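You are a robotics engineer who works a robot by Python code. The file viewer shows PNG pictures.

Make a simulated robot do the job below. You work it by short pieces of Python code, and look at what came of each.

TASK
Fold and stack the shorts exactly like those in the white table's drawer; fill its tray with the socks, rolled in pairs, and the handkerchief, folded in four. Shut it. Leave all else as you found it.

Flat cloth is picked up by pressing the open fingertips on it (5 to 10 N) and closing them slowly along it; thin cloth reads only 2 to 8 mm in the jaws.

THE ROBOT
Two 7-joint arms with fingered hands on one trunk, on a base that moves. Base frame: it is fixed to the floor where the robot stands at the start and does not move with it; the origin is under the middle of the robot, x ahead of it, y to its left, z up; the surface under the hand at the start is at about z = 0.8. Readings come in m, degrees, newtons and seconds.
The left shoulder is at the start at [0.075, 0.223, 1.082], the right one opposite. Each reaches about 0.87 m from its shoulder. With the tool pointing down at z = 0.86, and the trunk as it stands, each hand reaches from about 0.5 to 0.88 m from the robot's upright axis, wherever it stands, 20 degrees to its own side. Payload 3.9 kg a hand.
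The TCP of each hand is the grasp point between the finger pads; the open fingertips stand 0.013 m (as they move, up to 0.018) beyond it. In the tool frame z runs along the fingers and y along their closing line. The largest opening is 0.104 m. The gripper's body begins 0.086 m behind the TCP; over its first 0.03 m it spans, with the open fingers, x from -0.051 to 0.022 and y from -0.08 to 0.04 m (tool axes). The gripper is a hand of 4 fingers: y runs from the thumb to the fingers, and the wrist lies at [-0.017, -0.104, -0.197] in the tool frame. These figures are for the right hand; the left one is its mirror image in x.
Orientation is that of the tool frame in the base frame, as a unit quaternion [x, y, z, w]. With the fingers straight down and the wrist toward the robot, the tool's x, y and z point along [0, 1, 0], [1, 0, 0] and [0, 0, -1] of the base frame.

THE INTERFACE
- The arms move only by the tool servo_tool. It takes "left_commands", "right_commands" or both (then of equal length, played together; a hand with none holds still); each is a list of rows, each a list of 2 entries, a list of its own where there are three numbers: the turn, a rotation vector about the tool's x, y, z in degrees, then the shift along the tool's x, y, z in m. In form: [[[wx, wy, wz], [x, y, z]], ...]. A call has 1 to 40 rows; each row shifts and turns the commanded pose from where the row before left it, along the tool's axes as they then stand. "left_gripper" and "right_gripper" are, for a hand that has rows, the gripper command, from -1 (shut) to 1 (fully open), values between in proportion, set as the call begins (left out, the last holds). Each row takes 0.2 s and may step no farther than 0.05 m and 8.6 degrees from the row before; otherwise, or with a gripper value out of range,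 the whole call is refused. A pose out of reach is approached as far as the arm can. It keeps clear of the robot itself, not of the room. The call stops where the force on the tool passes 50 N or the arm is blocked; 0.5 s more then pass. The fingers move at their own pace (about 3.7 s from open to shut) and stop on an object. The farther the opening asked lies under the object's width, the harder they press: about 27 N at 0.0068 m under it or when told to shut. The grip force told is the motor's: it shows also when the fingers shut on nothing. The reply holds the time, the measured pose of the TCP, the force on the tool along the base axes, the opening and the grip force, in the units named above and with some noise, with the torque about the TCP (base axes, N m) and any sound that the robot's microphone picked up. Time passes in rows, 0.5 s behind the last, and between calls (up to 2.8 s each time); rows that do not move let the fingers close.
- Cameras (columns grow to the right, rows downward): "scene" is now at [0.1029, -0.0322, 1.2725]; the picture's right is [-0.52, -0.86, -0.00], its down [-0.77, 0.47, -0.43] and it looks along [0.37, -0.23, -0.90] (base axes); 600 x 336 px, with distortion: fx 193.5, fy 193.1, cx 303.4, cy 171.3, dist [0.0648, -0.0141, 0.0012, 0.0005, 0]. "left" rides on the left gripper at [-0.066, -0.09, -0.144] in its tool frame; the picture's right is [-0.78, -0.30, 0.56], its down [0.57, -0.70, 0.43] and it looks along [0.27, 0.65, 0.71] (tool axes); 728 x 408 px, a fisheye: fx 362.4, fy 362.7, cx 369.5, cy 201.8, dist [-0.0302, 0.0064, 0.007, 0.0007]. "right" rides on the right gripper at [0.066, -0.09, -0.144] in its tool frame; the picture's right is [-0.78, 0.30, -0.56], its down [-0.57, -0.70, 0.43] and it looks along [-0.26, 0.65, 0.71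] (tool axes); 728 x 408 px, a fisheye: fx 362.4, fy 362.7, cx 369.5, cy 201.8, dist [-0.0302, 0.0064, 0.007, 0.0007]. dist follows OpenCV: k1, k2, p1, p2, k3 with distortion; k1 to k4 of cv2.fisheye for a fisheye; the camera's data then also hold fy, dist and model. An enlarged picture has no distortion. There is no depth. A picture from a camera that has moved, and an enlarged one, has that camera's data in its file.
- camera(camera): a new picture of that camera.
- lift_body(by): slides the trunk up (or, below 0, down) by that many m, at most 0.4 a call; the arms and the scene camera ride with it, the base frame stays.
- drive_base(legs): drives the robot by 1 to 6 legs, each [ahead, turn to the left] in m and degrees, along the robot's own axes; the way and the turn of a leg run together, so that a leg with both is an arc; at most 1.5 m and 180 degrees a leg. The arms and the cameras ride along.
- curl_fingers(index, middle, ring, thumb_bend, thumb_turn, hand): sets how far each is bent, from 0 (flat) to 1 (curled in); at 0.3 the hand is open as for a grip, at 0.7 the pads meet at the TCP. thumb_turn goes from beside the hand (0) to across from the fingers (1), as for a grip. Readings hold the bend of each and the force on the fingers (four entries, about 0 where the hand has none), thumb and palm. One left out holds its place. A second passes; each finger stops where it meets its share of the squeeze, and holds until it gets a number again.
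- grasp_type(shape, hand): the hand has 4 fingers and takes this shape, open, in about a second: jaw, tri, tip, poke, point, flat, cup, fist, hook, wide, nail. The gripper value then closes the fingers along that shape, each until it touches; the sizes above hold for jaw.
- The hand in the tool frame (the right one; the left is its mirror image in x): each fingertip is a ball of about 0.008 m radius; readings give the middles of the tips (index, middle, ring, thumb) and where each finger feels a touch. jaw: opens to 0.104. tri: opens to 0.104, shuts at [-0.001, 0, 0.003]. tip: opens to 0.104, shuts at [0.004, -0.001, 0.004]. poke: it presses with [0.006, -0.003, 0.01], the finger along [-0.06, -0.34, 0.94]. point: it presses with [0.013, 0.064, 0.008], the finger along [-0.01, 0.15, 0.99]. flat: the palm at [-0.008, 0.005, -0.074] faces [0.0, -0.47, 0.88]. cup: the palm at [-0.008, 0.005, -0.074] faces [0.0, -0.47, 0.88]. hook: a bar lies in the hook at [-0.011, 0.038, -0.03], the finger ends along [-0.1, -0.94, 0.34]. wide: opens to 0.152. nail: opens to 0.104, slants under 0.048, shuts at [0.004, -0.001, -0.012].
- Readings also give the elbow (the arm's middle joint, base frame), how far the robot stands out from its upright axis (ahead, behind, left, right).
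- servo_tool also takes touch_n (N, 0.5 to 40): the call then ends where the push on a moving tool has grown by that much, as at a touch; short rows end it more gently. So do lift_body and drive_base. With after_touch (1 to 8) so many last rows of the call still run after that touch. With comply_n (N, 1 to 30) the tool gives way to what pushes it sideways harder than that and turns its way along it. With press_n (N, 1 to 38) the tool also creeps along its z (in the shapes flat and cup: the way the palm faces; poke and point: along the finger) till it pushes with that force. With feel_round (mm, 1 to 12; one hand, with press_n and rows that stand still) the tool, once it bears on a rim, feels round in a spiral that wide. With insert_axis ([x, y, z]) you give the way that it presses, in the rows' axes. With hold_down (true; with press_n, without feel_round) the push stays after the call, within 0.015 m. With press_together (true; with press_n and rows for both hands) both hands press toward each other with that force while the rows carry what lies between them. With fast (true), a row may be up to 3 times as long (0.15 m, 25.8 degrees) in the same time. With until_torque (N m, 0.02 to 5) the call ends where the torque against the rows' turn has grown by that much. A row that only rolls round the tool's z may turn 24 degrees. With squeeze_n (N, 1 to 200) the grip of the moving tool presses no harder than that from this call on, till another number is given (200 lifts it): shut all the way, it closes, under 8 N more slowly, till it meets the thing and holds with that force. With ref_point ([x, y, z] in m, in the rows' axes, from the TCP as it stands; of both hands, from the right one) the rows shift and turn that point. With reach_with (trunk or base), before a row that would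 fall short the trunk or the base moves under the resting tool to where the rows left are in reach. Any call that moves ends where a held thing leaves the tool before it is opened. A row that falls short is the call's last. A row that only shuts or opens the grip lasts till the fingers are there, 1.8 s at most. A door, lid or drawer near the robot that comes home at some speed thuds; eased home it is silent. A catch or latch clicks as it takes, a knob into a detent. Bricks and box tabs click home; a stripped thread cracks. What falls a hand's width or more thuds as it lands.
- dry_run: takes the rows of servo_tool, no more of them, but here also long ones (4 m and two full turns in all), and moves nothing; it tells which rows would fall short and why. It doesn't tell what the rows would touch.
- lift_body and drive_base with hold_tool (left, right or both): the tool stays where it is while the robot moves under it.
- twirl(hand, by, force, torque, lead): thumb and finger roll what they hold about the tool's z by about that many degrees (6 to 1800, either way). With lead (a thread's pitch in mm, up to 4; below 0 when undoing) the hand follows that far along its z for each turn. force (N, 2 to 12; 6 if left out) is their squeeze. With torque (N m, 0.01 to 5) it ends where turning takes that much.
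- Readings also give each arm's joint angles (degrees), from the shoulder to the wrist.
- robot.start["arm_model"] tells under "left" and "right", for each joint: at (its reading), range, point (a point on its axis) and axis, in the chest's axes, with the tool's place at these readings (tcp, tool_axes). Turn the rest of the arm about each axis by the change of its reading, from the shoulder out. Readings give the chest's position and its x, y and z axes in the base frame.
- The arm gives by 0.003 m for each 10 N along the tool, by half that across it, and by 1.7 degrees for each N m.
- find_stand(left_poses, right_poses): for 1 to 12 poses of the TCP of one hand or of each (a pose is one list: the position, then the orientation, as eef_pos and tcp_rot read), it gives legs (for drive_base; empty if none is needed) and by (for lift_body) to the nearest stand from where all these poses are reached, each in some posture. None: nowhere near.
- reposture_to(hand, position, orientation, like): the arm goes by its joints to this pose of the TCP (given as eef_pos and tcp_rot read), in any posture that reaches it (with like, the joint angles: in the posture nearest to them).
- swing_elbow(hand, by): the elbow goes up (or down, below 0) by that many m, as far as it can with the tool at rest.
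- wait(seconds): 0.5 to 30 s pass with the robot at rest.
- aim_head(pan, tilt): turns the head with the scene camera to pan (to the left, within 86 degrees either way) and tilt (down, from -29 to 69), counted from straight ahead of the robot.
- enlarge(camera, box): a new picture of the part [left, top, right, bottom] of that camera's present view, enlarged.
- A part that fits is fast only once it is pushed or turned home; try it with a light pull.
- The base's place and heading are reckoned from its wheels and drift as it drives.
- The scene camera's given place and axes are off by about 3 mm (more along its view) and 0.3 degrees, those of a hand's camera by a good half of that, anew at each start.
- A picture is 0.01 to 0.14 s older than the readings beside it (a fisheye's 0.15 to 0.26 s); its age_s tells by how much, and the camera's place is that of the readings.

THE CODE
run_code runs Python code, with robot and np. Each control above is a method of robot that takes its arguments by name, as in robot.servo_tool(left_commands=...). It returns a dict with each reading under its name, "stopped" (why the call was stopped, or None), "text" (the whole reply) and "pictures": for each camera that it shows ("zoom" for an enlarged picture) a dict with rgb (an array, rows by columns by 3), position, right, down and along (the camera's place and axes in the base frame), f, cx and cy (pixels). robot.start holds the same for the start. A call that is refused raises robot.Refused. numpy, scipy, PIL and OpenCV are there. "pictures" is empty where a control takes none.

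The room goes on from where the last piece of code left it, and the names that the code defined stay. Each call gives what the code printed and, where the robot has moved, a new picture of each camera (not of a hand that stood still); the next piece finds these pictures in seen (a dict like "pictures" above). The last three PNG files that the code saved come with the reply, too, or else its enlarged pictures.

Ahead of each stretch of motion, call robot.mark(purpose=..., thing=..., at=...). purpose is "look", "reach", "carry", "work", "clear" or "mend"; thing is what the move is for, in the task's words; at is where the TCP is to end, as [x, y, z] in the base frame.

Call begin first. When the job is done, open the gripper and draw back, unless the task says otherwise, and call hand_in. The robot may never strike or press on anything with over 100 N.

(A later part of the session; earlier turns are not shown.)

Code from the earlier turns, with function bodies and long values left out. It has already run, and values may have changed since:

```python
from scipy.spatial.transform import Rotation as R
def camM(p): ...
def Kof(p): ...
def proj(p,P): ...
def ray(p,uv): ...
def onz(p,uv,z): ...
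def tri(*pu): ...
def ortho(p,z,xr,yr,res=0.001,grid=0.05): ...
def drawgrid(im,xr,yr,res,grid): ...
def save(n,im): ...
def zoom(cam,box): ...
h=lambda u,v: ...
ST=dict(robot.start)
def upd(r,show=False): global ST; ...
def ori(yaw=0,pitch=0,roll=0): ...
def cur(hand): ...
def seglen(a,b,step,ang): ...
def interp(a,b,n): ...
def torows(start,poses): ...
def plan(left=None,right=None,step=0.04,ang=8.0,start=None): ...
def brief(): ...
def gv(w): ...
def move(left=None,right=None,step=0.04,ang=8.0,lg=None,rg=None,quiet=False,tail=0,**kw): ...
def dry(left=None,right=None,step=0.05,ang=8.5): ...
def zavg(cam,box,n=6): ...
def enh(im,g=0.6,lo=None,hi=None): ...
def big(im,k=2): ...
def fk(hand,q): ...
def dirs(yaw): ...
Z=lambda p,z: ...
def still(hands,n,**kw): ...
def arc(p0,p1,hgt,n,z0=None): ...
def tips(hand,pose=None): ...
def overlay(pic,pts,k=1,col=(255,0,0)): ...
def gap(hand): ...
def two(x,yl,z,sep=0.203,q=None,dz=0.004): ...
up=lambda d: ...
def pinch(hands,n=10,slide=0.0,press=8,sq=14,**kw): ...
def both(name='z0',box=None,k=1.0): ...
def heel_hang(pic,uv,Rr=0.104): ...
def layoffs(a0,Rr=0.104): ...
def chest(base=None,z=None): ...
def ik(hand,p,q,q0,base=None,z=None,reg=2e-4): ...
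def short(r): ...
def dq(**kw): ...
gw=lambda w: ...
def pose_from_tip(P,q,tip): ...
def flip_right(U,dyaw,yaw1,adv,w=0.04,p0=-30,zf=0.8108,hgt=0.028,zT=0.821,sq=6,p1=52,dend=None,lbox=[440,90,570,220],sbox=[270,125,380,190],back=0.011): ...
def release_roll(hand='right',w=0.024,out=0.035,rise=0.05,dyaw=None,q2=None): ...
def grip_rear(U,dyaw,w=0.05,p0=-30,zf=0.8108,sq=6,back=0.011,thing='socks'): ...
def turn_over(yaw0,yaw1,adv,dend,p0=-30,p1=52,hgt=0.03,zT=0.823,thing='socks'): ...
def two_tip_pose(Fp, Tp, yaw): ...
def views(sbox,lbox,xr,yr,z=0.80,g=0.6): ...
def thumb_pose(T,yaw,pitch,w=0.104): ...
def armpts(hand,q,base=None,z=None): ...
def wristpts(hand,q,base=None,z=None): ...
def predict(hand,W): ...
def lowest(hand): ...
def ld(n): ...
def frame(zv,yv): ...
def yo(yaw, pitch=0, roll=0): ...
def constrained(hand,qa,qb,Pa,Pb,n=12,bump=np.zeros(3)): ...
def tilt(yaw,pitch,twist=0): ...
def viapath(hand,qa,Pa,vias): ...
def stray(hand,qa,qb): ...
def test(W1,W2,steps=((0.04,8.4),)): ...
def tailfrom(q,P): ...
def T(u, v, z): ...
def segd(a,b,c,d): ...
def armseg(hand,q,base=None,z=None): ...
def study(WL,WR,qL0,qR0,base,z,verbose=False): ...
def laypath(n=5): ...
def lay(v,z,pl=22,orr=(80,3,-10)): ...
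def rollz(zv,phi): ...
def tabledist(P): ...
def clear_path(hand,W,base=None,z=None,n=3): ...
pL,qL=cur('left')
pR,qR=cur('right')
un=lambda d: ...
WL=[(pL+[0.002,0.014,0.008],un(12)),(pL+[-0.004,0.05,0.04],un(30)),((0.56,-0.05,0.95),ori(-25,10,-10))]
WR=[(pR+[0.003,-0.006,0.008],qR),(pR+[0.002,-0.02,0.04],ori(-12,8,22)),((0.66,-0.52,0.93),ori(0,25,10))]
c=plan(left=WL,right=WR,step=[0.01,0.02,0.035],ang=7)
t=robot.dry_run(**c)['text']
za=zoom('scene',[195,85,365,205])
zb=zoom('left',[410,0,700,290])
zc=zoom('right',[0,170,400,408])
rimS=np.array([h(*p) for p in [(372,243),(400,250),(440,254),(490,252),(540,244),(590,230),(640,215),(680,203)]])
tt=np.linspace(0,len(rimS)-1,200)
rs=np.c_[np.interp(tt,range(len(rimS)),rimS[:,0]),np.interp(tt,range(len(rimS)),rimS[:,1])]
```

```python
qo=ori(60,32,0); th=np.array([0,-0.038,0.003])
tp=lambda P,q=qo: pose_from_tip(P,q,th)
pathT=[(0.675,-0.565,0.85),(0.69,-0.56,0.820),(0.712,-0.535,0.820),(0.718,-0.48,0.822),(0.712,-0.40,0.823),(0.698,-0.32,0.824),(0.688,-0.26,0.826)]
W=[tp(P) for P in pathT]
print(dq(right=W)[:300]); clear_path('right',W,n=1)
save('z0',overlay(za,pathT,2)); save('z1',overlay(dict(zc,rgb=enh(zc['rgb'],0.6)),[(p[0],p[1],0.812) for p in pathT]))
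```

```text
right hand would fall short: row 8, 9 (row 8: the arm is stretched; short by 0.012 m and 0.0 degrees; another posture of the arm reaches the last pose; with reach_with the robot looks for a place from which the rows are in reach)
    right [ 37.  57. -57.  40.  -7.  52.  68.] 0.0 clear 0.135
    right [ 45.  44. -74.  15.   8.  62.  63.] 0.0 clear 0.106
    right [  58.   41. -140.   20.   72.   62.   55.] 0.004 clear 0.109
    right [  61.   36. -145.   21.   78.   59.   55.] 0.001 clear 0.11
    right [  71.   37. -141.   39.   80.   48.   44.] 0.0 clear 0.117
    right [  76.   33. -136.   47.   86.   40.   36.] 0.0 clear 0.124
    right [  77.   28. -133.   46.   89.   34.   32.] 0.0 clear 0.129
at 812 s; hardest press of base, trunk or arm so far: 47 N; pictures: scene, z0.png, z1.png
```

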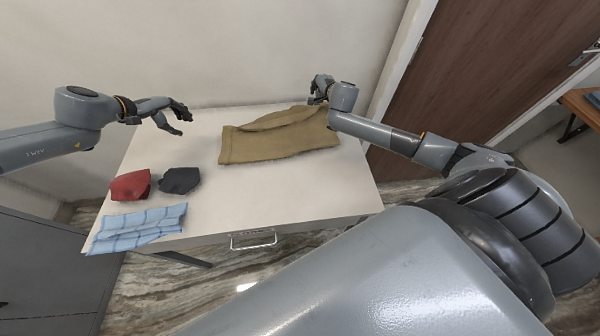

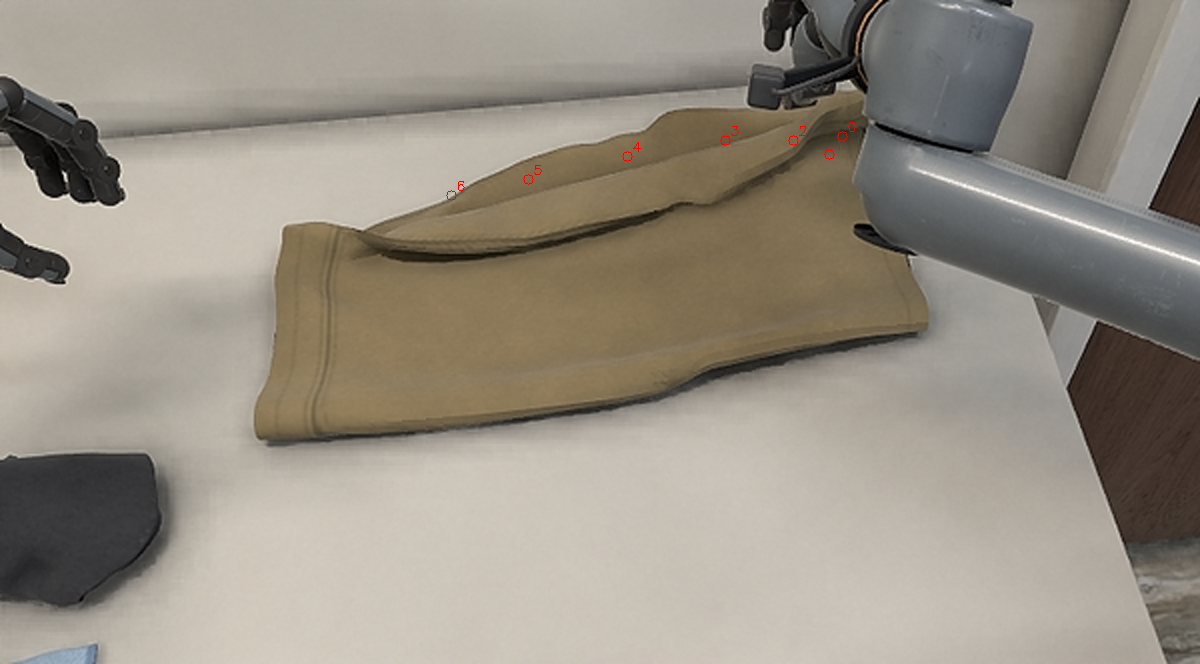

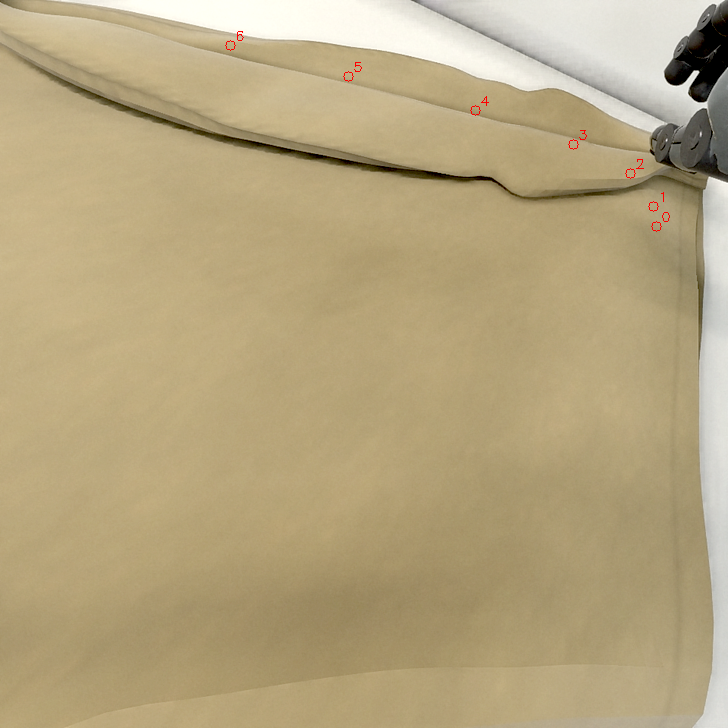

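```python
qo=ori(45,34,0); tp=lambda P,q=qo: pose_from_tip(P,q,th)
pathT=[(0.665,-0.565,0.85),(0.682,-0.562,0.819),(0.712,-0.545,0.818),(0.712,-0.48,0.821),(0.700,-0.40,0.823),(0.683,-0.32,0.824)]
W=[tp(P) for P in pathT]
c=plan(right=W,step=[0.03,0.02,0.01,0.015,0.015,0.015],ang=7); t=robot.dry_run(**c)['text']; print(t[:200])
robot.mark(purpose='reach',thing='shorts',at=W[1][0].round(3).tolist())
if 'every' in t:
    r=move(right=W[:2],step=[0.03,0.015],ang=7,rg=gv(0.06),quiet=True); print(lowest('right'),tips('right')[3].round(3),ST['right_ft_force'])
    robot.mark(purpose='work',thing='shorts',at=W[-1][0].round(3).tolist())
    r=move(right=W[2:4],step=[0.01,0.013],ang=7)
za=zoom('scene',[195,85,365,205]); save('z0',big(enh(za['rgb'],0.7))); zb=zoom('left',[440,0,640,200]); save('z1',enh(zb['rgb'],0.6))
```

```text
every row is in reach
right fingertips at the last pose, as now bent (base frame): [[0.711, -0.28, 0.855], [0.725, -0.293, 0.856], [0.737, -0.31, 0.859], [0.693, -0.311, 0.833]]
  >> ["right joints allow a turn about the tool's z of: [190.0, -30.0]", 'hardest press of base, trunk or arm so far: 47 N', 'stops so far: 1']
[1.082 0.897 0.947 0.93 ] [ 0.681 -0.562  0.818] [0.0, 0.5, 0.0]
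  >> ["right joints allow a turn about the tool's z of: [160.0, -20.0]", 'hardest press of base, trunk or arm so far: 47 N', 'stops so far: 1']
left [ 0.5607 -0.0507  0.9512] F [-0.3, -0.1, -0.2] w 0.04 gf 0.1 elb [0.136, 0.0761, 1.255] q [87.5, 50.1, -116.2, 66.0, -1.1, 24.9, 113.5]
right [ 0.7329 -0.4598  0.8445] F [0.0, -0.1, -0.2] w 0.0586 gf 0.2 elb [0.285, -0.6699, 1.073] q [37.4, 48.2, -55.8, 46.4, 3.7, 25.5, 60.5]
t 816.6 base [-0.0799, -0.3667, 18.3] chest z 1.2196
at 817 s; hardest press of base, trunk or arm so far: 47 N; pictures: scene, right, z0.png, z1.png
```

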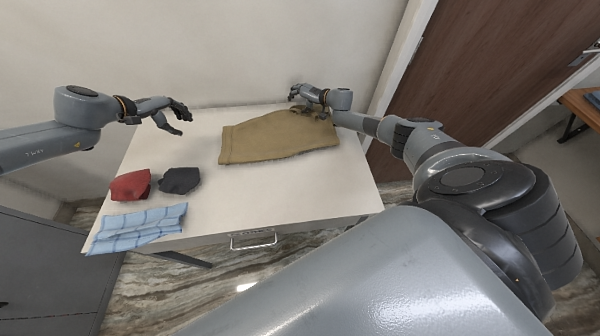

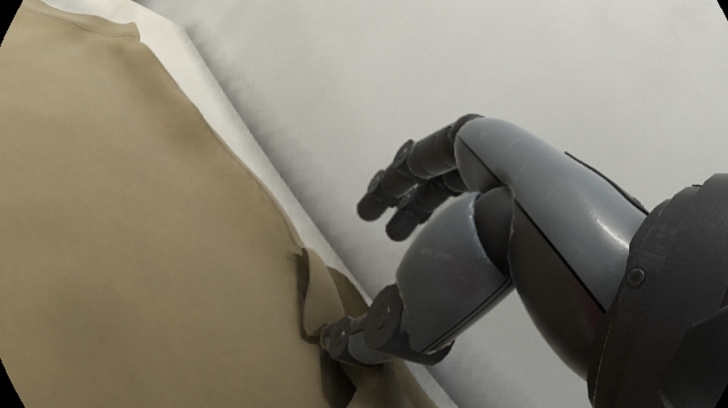

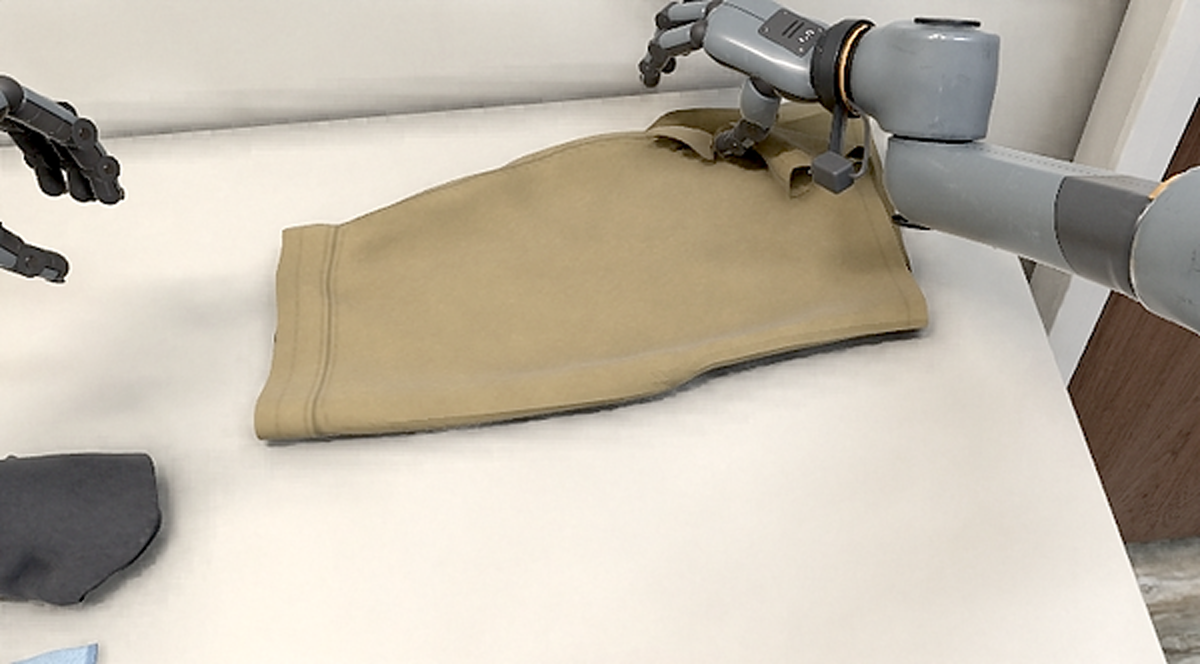

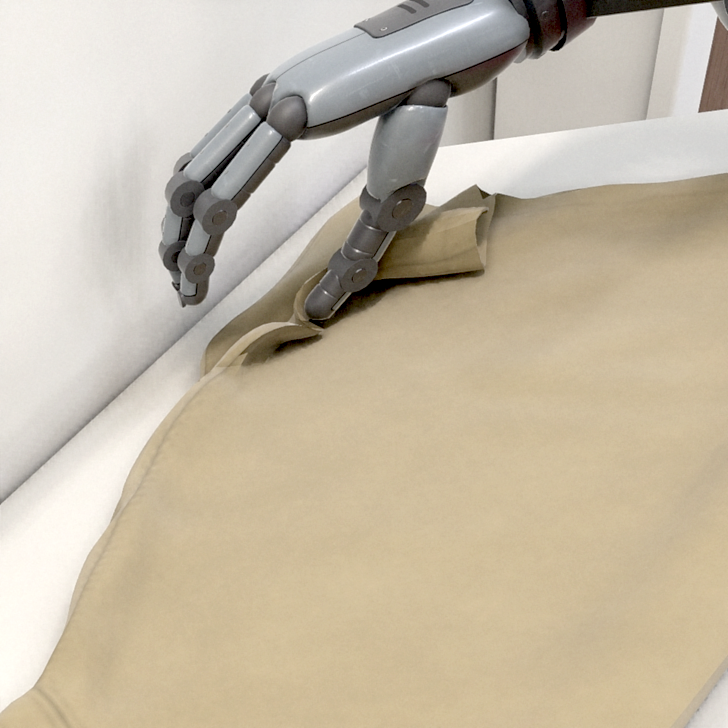

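```python
zc=zoom('right',[260,210,458,408]); zs=zoom('scene',[280,90,350,130]); save('z0',enh(zc['rgb'],0.6)); save('z1',big(enh(zs['rgb'],0.6)))
```

```text
at 817 s; hardest press of base, trunk or arm so far: 47 N; pictures: z0.png, z1.png
```

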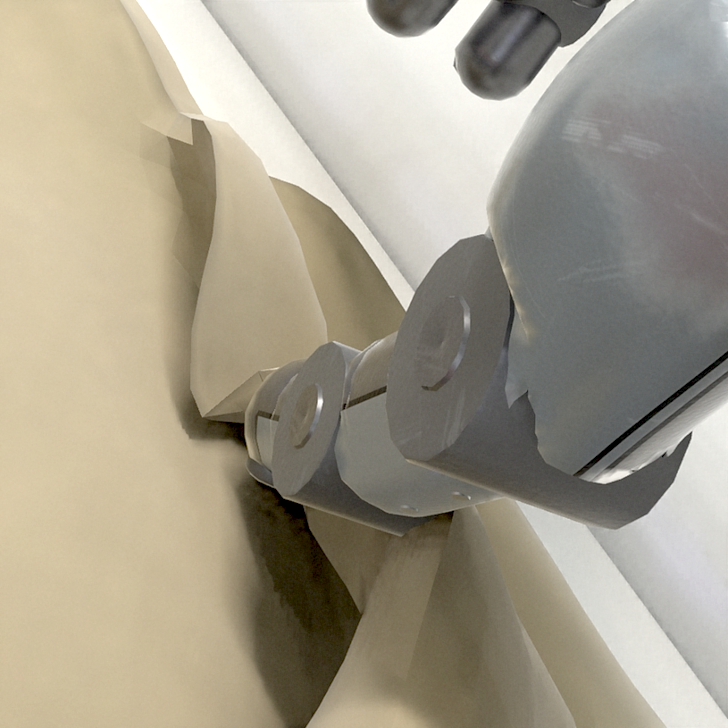

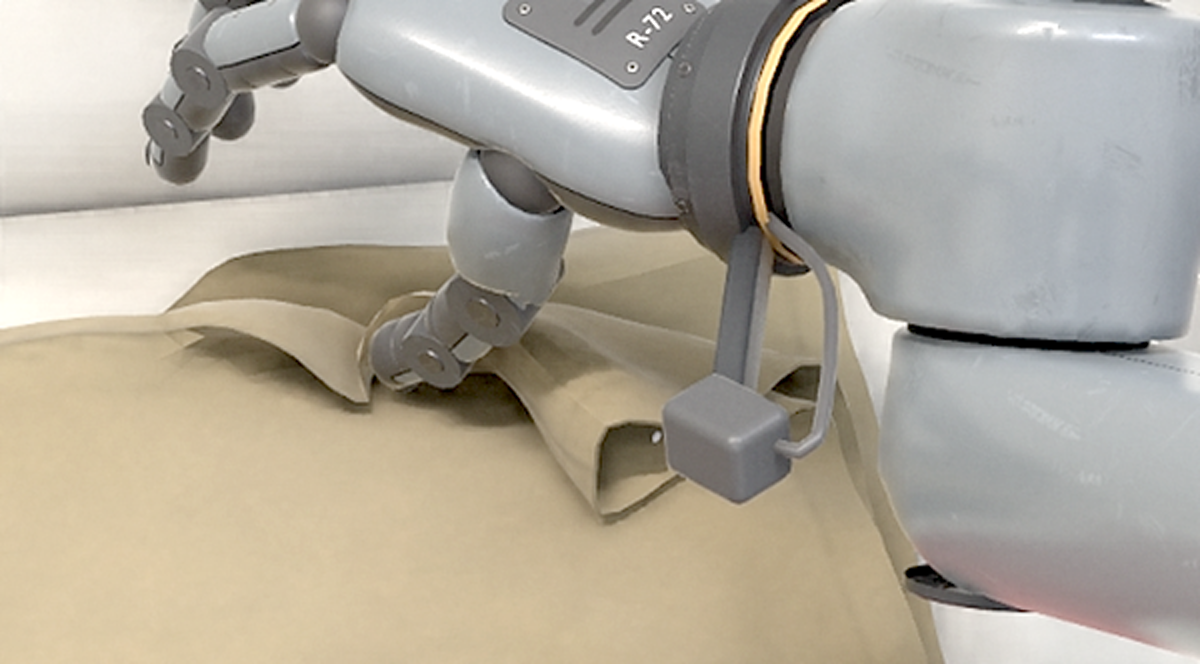

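```python
W=[pose_from_tip((0.727,-0.492,0.829),ori(42,37,0),th),pose_from_tip((0.735,-0.508,0.85),ori(38,40,0),th),pose_from_tip((0.725,-0.51,0.885),ori(36,40,0),th),pose_from_tip((0.66,-0.52,0.91),ori(25,25,0),th)]
print([tips('right',w)[:,0].max().round(3) for w in W])
c=plan(right=W,step=[0.008,0.012,0.02,0.03],ang=7); t=robot.dry_run(**c)['text']; print(t[:200])
robot.mark(purpose='mend',thing='shorts',at=W[1][0].round(3).tolist())
if 'every' in t: r=move(right=W,step=[0.008,0.012,0.02,0.03],ang=7,tail=1)
za=zoom('scene',[195,85,365,205]); save('z0',big(enh(za['rgb'],0.7))); zb=zoom('left',[480,0,640,160]); save('z1',enh(zb['rgb'],0.6))
zc=zoom('right',[220,188,440,408]); save('z2',enh(zc['rgb'],0.6))
```

```text
[np.float64(0.793), np.float64(0.8), np.float64(0.791), np.float64(0.736)]
every row is in reach
right fingertips at the last pose, as now bent (base frame): [[0.718, -0.482, 0.941], [0.727, -0.501, 0.941], [0.736, -0.521, 0.944], [0.659, -0.521, 0.91]]
  >> ["right joints allow a turn about the tool's z of: [180.0, -100.0]", 'hardest press of base, trunk or arm so far: 47 N', 'stops so far: 1']
left [ 0.5608 -0.0509  0.9512] F [-0.1, -0.1, 0.0] w 0.04 gf 0.0 elb [0.136, 0.0761, 1.255] q [87.5, 50.1, -116.2, 66.0, -1.1, 24.9, 113.5]
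right [ 0.6902 -0.5063  0.9288] F [-0.3, 1.0, 0.1] w 0.0586 gf 0.1 elb [0.2459, -0.7692, 1.151] q [30.2, 73.8, -52.8, 90.1, 12.3, -14.2, 71.3]
t 819.8 base [-0.0799, -0.3667, 18.3] chest z 1.2195
at 820 s; hardest press of base, trunk or arm so far: 47 N; pictures: scene, right, z0.png, z1.png, z2.png
```

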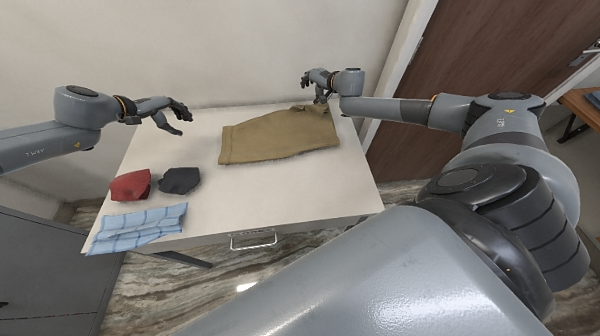

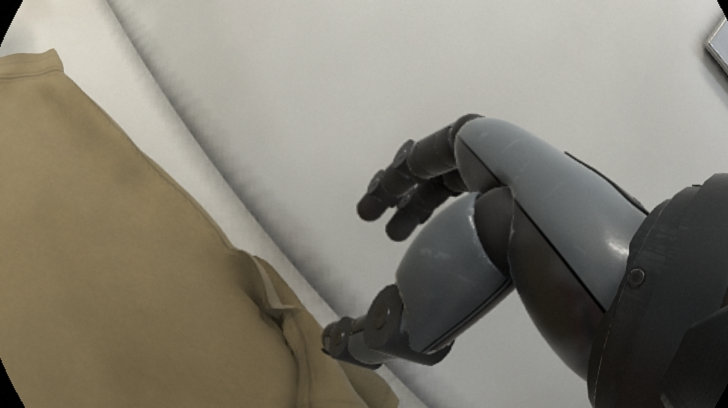

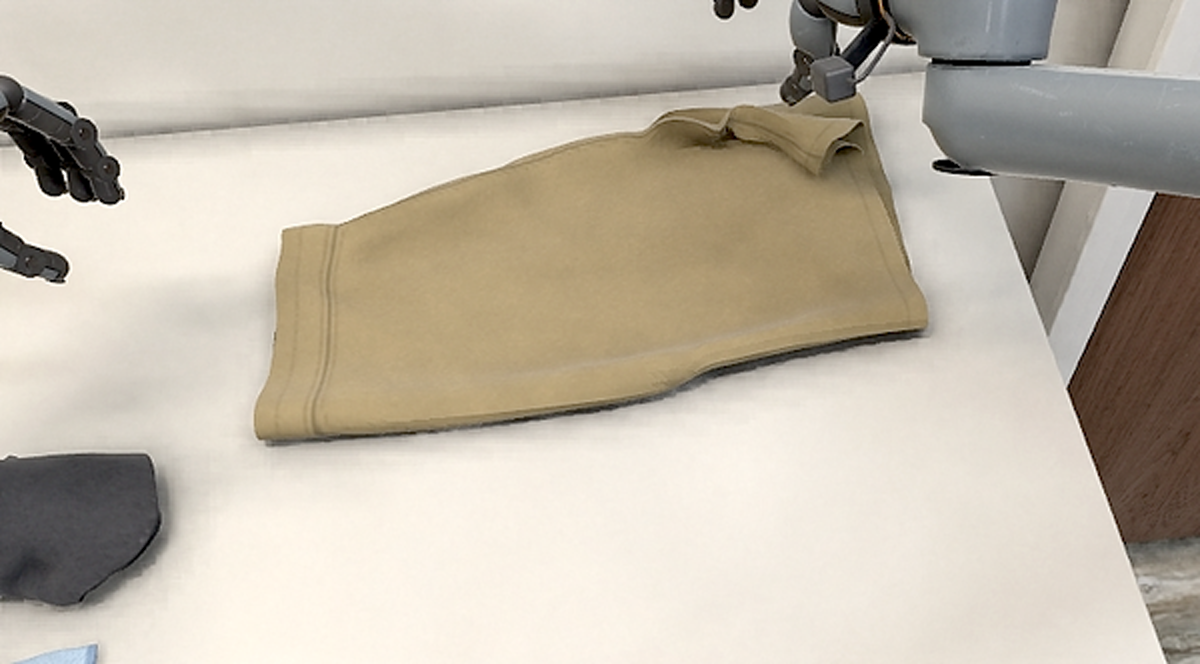

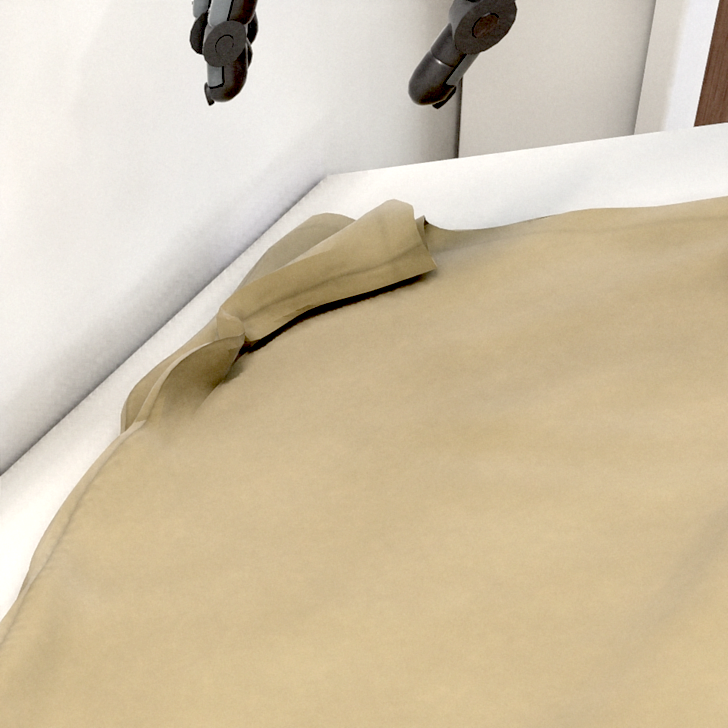

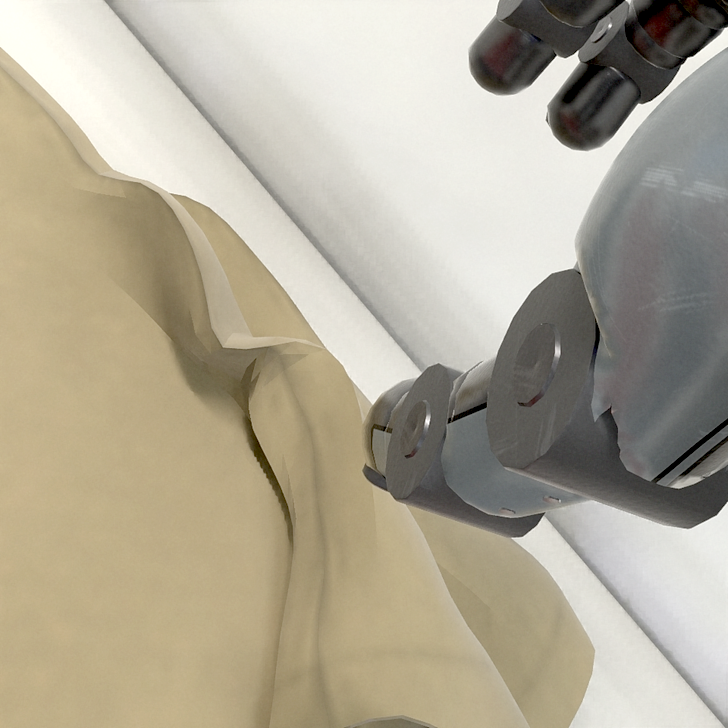

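```python
zs=zoom('scene',[300,92,350,120]); save('z0',big(enh(zs['rgb'],0.6)))
pr=robot.camera(camera='right')['pictures']['right']
print(tri((zb,(437,268)),(za,h(820,175))), tri((zb,(400,202)),(za,h(836,141))), tri((zb,(424,218)),(za,h(848,147))), tri((zb,(245,345)),(za,h(727,135)),(zc,(247,400))))
print(onz(za,[h(862,98),h(820,175),h(863,122),h(863,150)],0.812).round(3))
```

```text
(array([ 0.6826, -0.5523,  0.8061]), [0.0001, 0.0001]) (array([ 0.7041, -0.5683,  0.8275]), [0.0054, 0.0054]) (array([ 0.7012, -0.5789,  0.8165]), [0.001, 0.001]) (array([ 0.7401, -0.4886,  0.807 ]), [0.0009, 0.003, 0.0024])
[[ 0.762 -0.606  0.812]
 [ 0.676 -0.55   0.812]
 [ 0.732 -0.599  0.812]
 [ 0.699 -0.591  0.812]]
at 820 s; hardest press of base, trunk or arm so far: 47 N; pictures: z0.png
```

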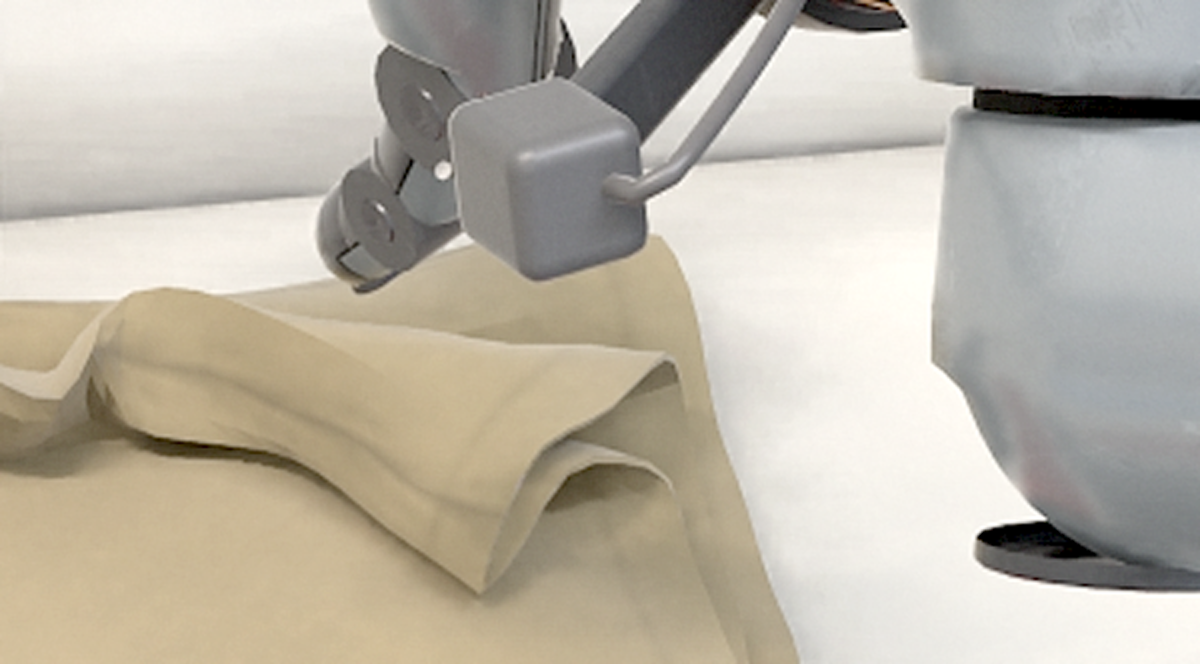

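```python
qc=ori(-25,3,0); Cg=np.array([0.694,-0.547,0.8245])
W=[(Cg+[-0.004,0.0,0.035],qc),(Cg,qc)]
c=plan(right=W,step=[0.03,0.012],ang=7.5); t=robot.dry_run(**c)['text']; print(t[:120],predict('right',W))
robot.mark(purpose='mend',thing='shorts',at=Cg.tolist())
if 'every' in t: r=move(right=W,step=[0.03,0.012],ang=7.5,rg=gv(0.038),tail=1)
print(tips('right').round(3),lowest('right'))
zb=zoom('left',[500,0,620,120]); save('z1',enh(zb['rgb'],0.6))
zc=zoom('right',[280,190,440,350]); save('z2',enh(zc['rgb'],0.6))
```

```text
every row is in reach
right fingertips at the last pose, as now bent (base frame): [[0.732, -0.554, 0.823], [0.724, -0.5 (array([1.099, 0.976, 1.015, 0.973]), array([ 39.,  54., -56.,  75.,  26., -61.,  87.]))
  >> ["right joints allow a turn about the tool's z of: [60.0, -50.0]", 'hardest press of base, trunk or arm so far: 47 N', 'stops so far: 1']
left [ 0.5606 -0.0508  0.9513] F [0.0, -0.2, 0.3] w 0.04 gf 0.1 elb [0.136, 0.0759, 1.2541] q [87.6, 50.1, -116.2, 66.1, -1.1, 24.9, 113.6]
right [ 0.6947 -0.5468  0.8246] F [-0.1, 0.4, -0.1] w 0.038 gf 0.0 elb [0.2939, -0.6892, 1.105] q [41.6, 55.1, -59.6, 74.2, 28.1, -60.7, 88.0]
t 822.5 base [-0.0799, -0.3667, 18.3] chest z 1.2183
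[[ 0.722 -0.551  0.822]
 [ 0.715 -0.569  0.822]
 [ 0.706 -0.588  0.824]
 [ 0.668 -0.535  0.82 ]] [1.105 0.976 1.016 0.974]
at 822 s; hardest press of base, trunk or arm so far: 47 N; pictures: scene, right, z1.png, z2.png
```

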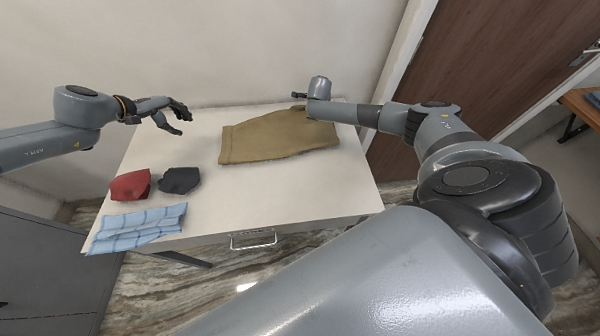

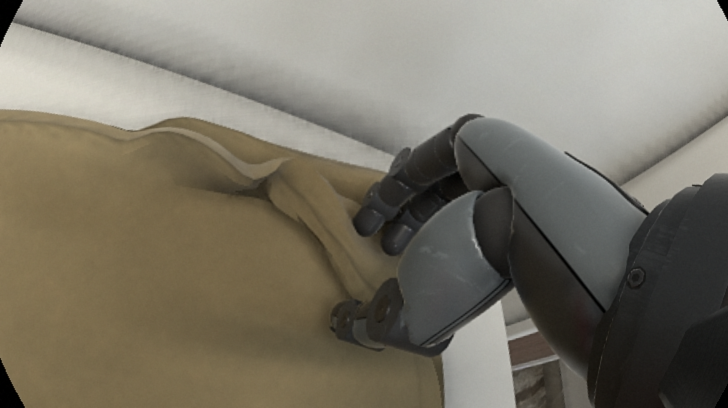

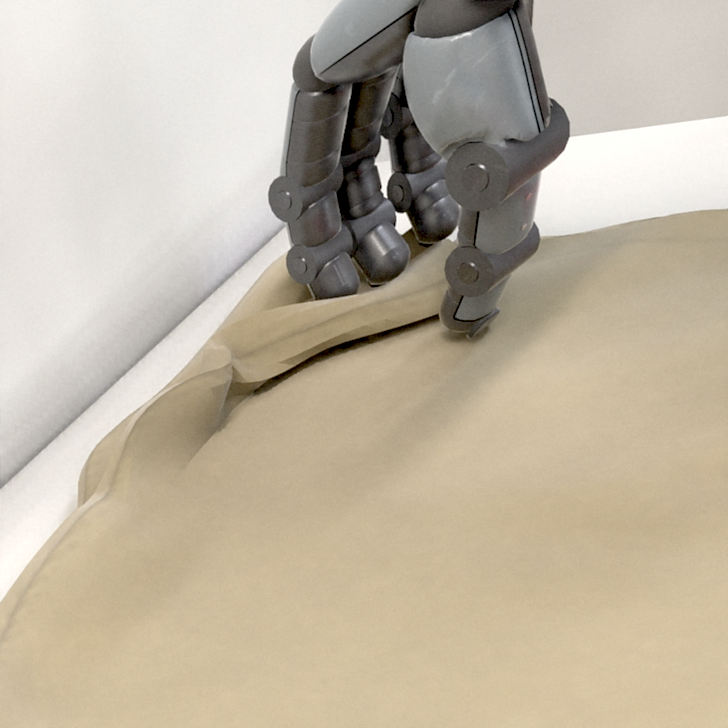

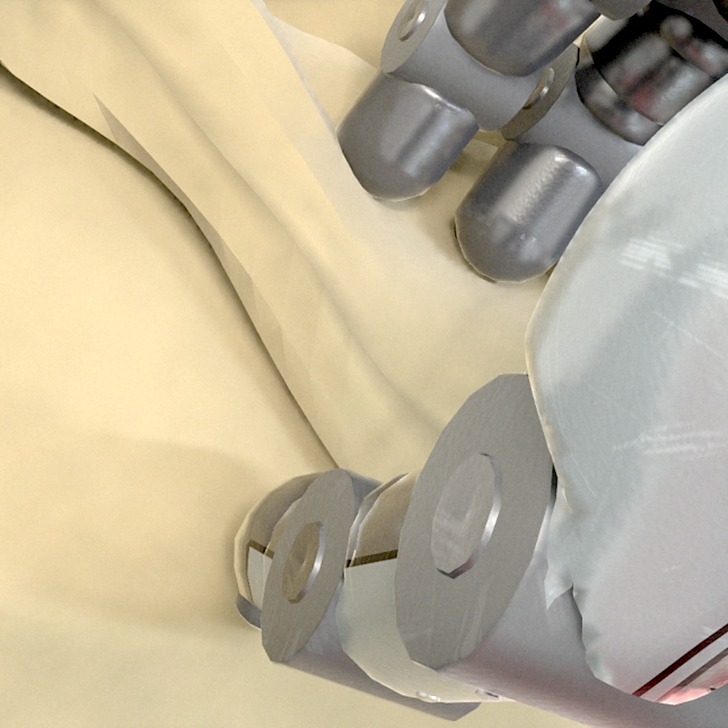

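```python
pR,qR=cur('right'); yt=qR.apply([0,1,0]); yt[2]=0
W=[(pR+[0,0,-0.003],qR)]+[(pR+[0,0,-0.003]+yt*0.008*s,qR) for s in np.linspace(0.2,1,5)]
r=move(right=W,step=0.02,rg=-1,squeeze_n=14,tail=5); print(gap('right'))
zb=zoom('left',[500,0,620,120]); save('z1',enh(zb['rgb'],0.6))
zc=zoom('right',[280,190,440,350]); save('z2',enh(zc['rgb'],0.6))
```

```text
>> ['left_mean force: [0.01, -0.12, 0.14]', 'right_mean force: [-0.13, 0.5, 0.13]', "right joints allow a turn about the tool's z of: [50.0, -50.0]", 'hardest press of base, trunk or arm so far: 47 N', 'stops so far: 1']
left [ 0.5607 -0.0507  0.9512] F [0.1, -0.1, 0.1] w 0.04 gf 0.2 elb [0.136, 0.0759, 1.2541] q [87.6, 50.1, -116.2, 66.1, -1.1, 24.9, 113.6]
right [ 0.702  -0.55    0.8218] F [-0.2, 0.6, 0.3] w 0.0 gf 14.1 elb [0.2968, -0.684, 1.104] q [42.2, 54.1, -59.7, 71.6, 28.4, -59.5, 86.9]
t 824.7 base [-0.0799, -0.3667, 18.3] chest z 1.2183
[0.0176 0.0215]
at 825 s; hardest press of base, trunk or arm so far: 47 N; pictures: scene, right, z1.png, z2.png
```

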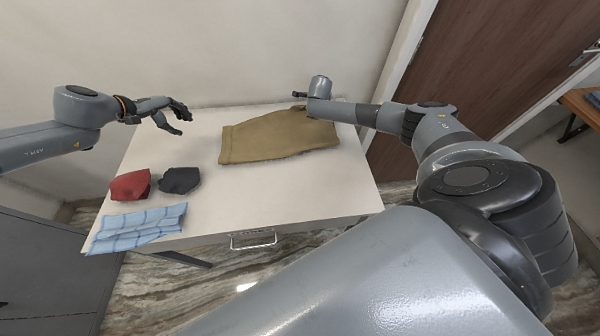

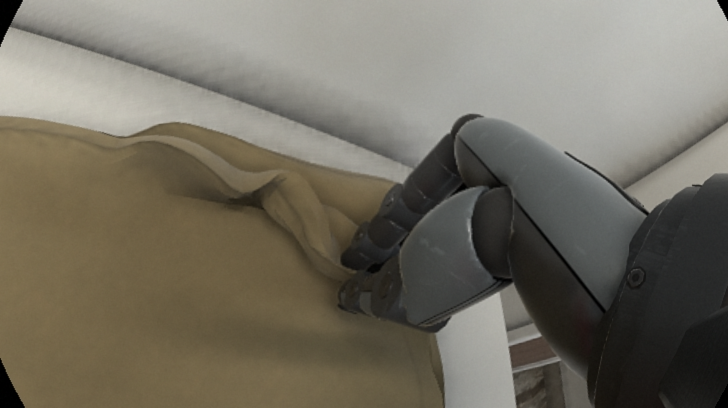

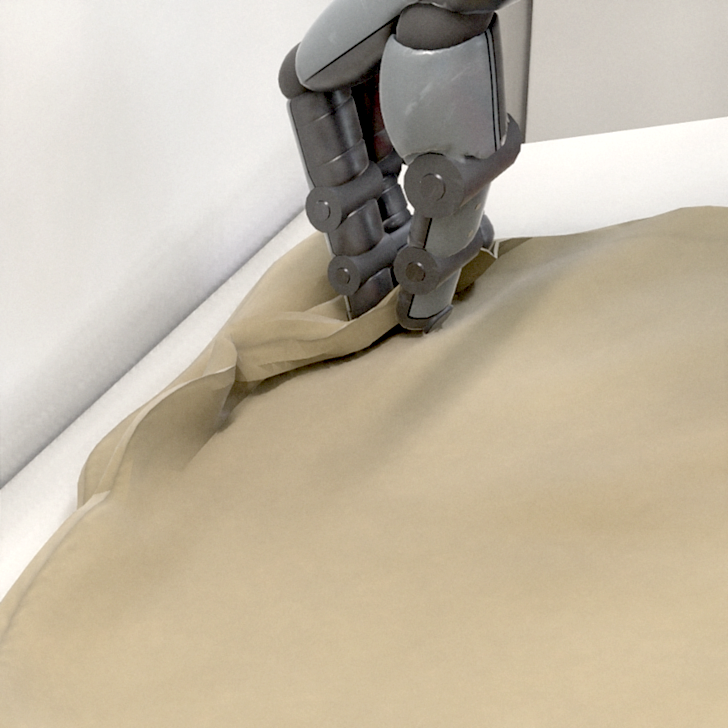

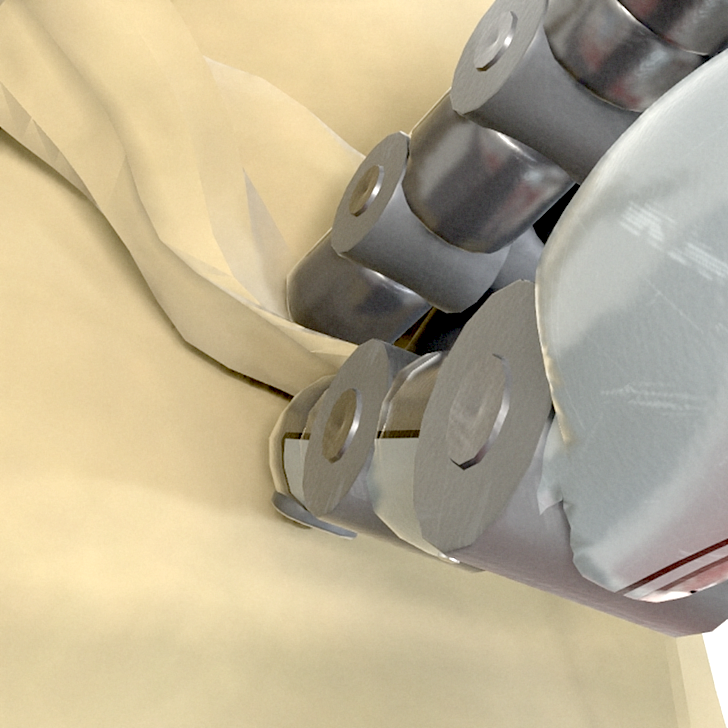

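```python
pR,qR=cur('right')
W=[((0.716,-0.562,0.842),qR),((0.738,-0.582,0.836),ori(-25,0,0)),((0.748,-0.590,0.827),ori(-25,-2,0))]
c=plan(right=W,step=0.01,ang=7.5); t=robot.dry_run(**c)['text']; print(t[:120])
robot.mark(purpose='mend',thing='shorts',at=[0.748,-0.59,0.827])
if 'every' in t: r=move(right=W,step=0.01,ang=7.5,tail=1)
print(gap('right'))
zb=zoom('left',[480,0,640,160]); save('z1',enh(zb['rgb'],0.6))
za=zoom('scene',[195,85,365,205]); save('z0',big(enh(za['rgb'],0.7)))
```

```text
every row is in reach
right fingertips at the last pose, as now bent (base frame): [[0.753, -0.585, 0.823], [0.747, -0.6
  >> ["right joints allow a turn about the tool's z of: [20.0, -40.0]", 'hardest press of base, trunk or arm so far: 47 N', 'stops so far: 1']
left [ 0.5606 -0.0505  0.9513] F [0.0, -0.3, 0.2] w 0.04 gf 0.1 elb [0.136, 0.0759, 1.2541] q [87.6, 50.2, -116.2, 66.1, -1.2, 24.9, 113.6]
right [ 0.7482 -0.5891  0.8265] F [-0.9, 1.5, -0.1] w 0.0 gf 14.6 elb [0.3211, -0.641, 1.1119] q [50.1, 47.4, -58.9, 49.0, 42.2, -52.7, 68.6]
t 827.1 base [-0.0799, -0.3667, 18.3] chest z 1.2183
[0.0176 0.0215]
at 827 s; hardest press of base, trunk or arm so far: 47 N; pictures: scene, right, z1.png, z0.png
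```

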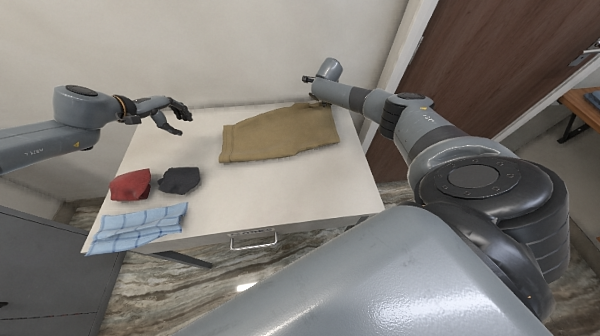

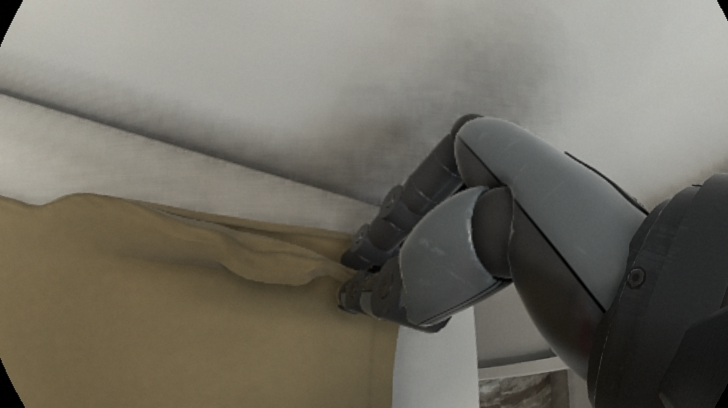

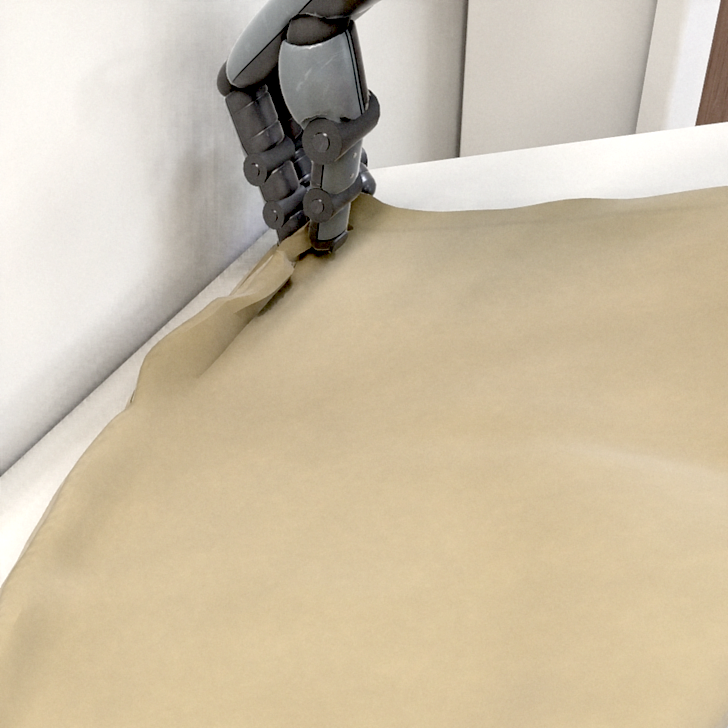

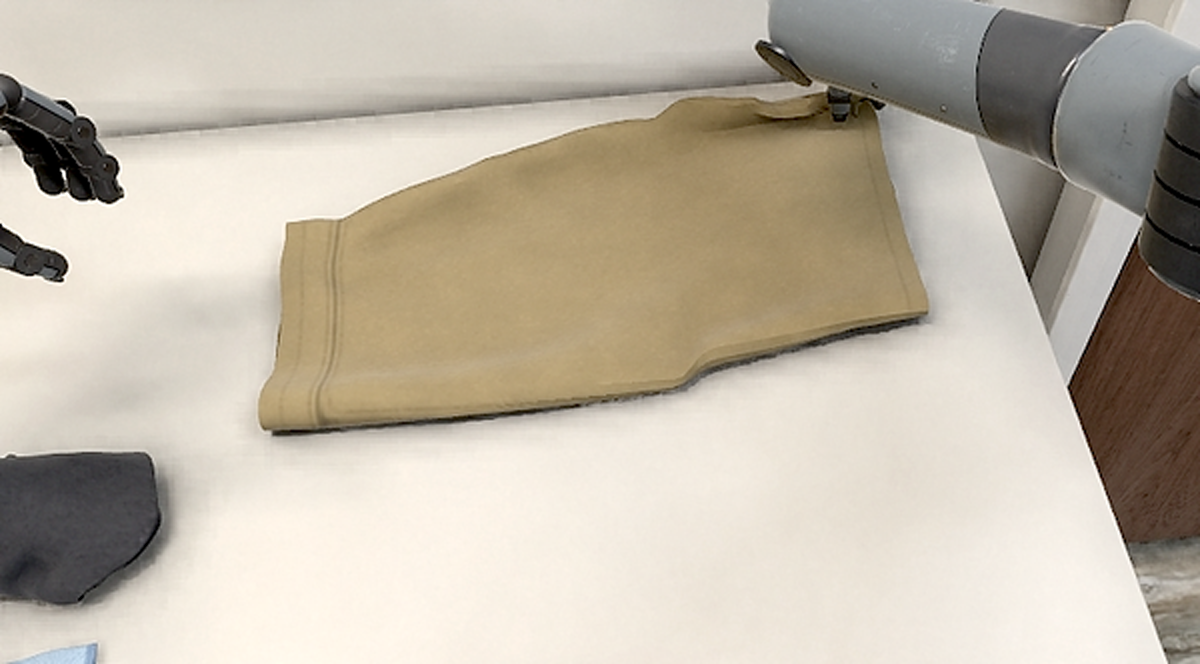

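```python
pR,qR=cur('right'); pL,qL=cur('left')
robot.mark(purpose='clear',thing='shorts',at=[0.745,-0.59,0.87])
r=move(right=[(pR+[0.001,0,0.0005],qR),(pR+[0.003,-0.001,0.001],qR),(pR+[0.006,-0.002,0.004],qR),(pR+[0.006,-0.002,0.02],qR),(pR+[-0.005,0,0.05],qR)],step=0.02,rg=gv(0.05),quiet=True)
robot.mark(purpose='reach',thing='shorts',at=[0.57,-0.53,0.82])
r=move(left=[((0.535,-0.195,0.885),ori(-2,0,0))],right=[((0.57,-0.53,0.885),ori(-2,0,0))],step=0.035,ang=7,lg=gv(0.05),quiet=True)
r=upd(robot.drive_base(legs=[[-0.12,-20.6]],hold_tool='both')); print(r['stopped']); 
r=upd(robot.aim_head(pan=0,tilt=50)); brief(); print(lowest('left'),lowest('right'))
za=zoom('scene',[210,70,410,200]); save('z0',big(enh(za['rgb'],0.7))); save('z1',enh(ortho(za,0.805,(0.38,0.84),(-0.72,-0.0),0.001,0.05),0.7))
```

```text
>> ["right joints allow a turn about the tool's z of: [40.0, -60.0]", 'hardest press of base, trunk or arm so far: 47 N', 'stops so far: 1']
  >> ["left joints allow a turn about the tool's z of: [80.0, -70.0]", "right joints allow a turn about the tool's z of: [110.0, -40.0]", 'hardest press of base, trunk or arm so far: 47 N', 'stops so far: 1']
None
left [ 0.5327 -0.1891  0.8842] F [-0.2, 0.3, -0.2] w 0.0487 gf 0.1 elb [0.1693, -0.0961, 1.3067] q [102.7, 40.7, -147.1, 79.1, 55.0, -11.1, 103.2]
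right [ 0.57   -0.5252  0.8849] F [0.1, 0.4, -0.2] w 0.0505 gf 0.1 elb [0.1439, -0.6719, 1.1269] q [64.2, 27.1, -66.0, 54.9, 43.9, -51.9, 49.9]
t 835.8 base [-0.1983, -0.3846, -2.0] chest z 1.2192
[1.307 1.045 1.081 1.037] [1.127 1.053 1.081 1.038]
at 836 s; hardest press of base, trunk or arm so far: 47 N; pictures: scene, right, left, z0.png, z1.png
```

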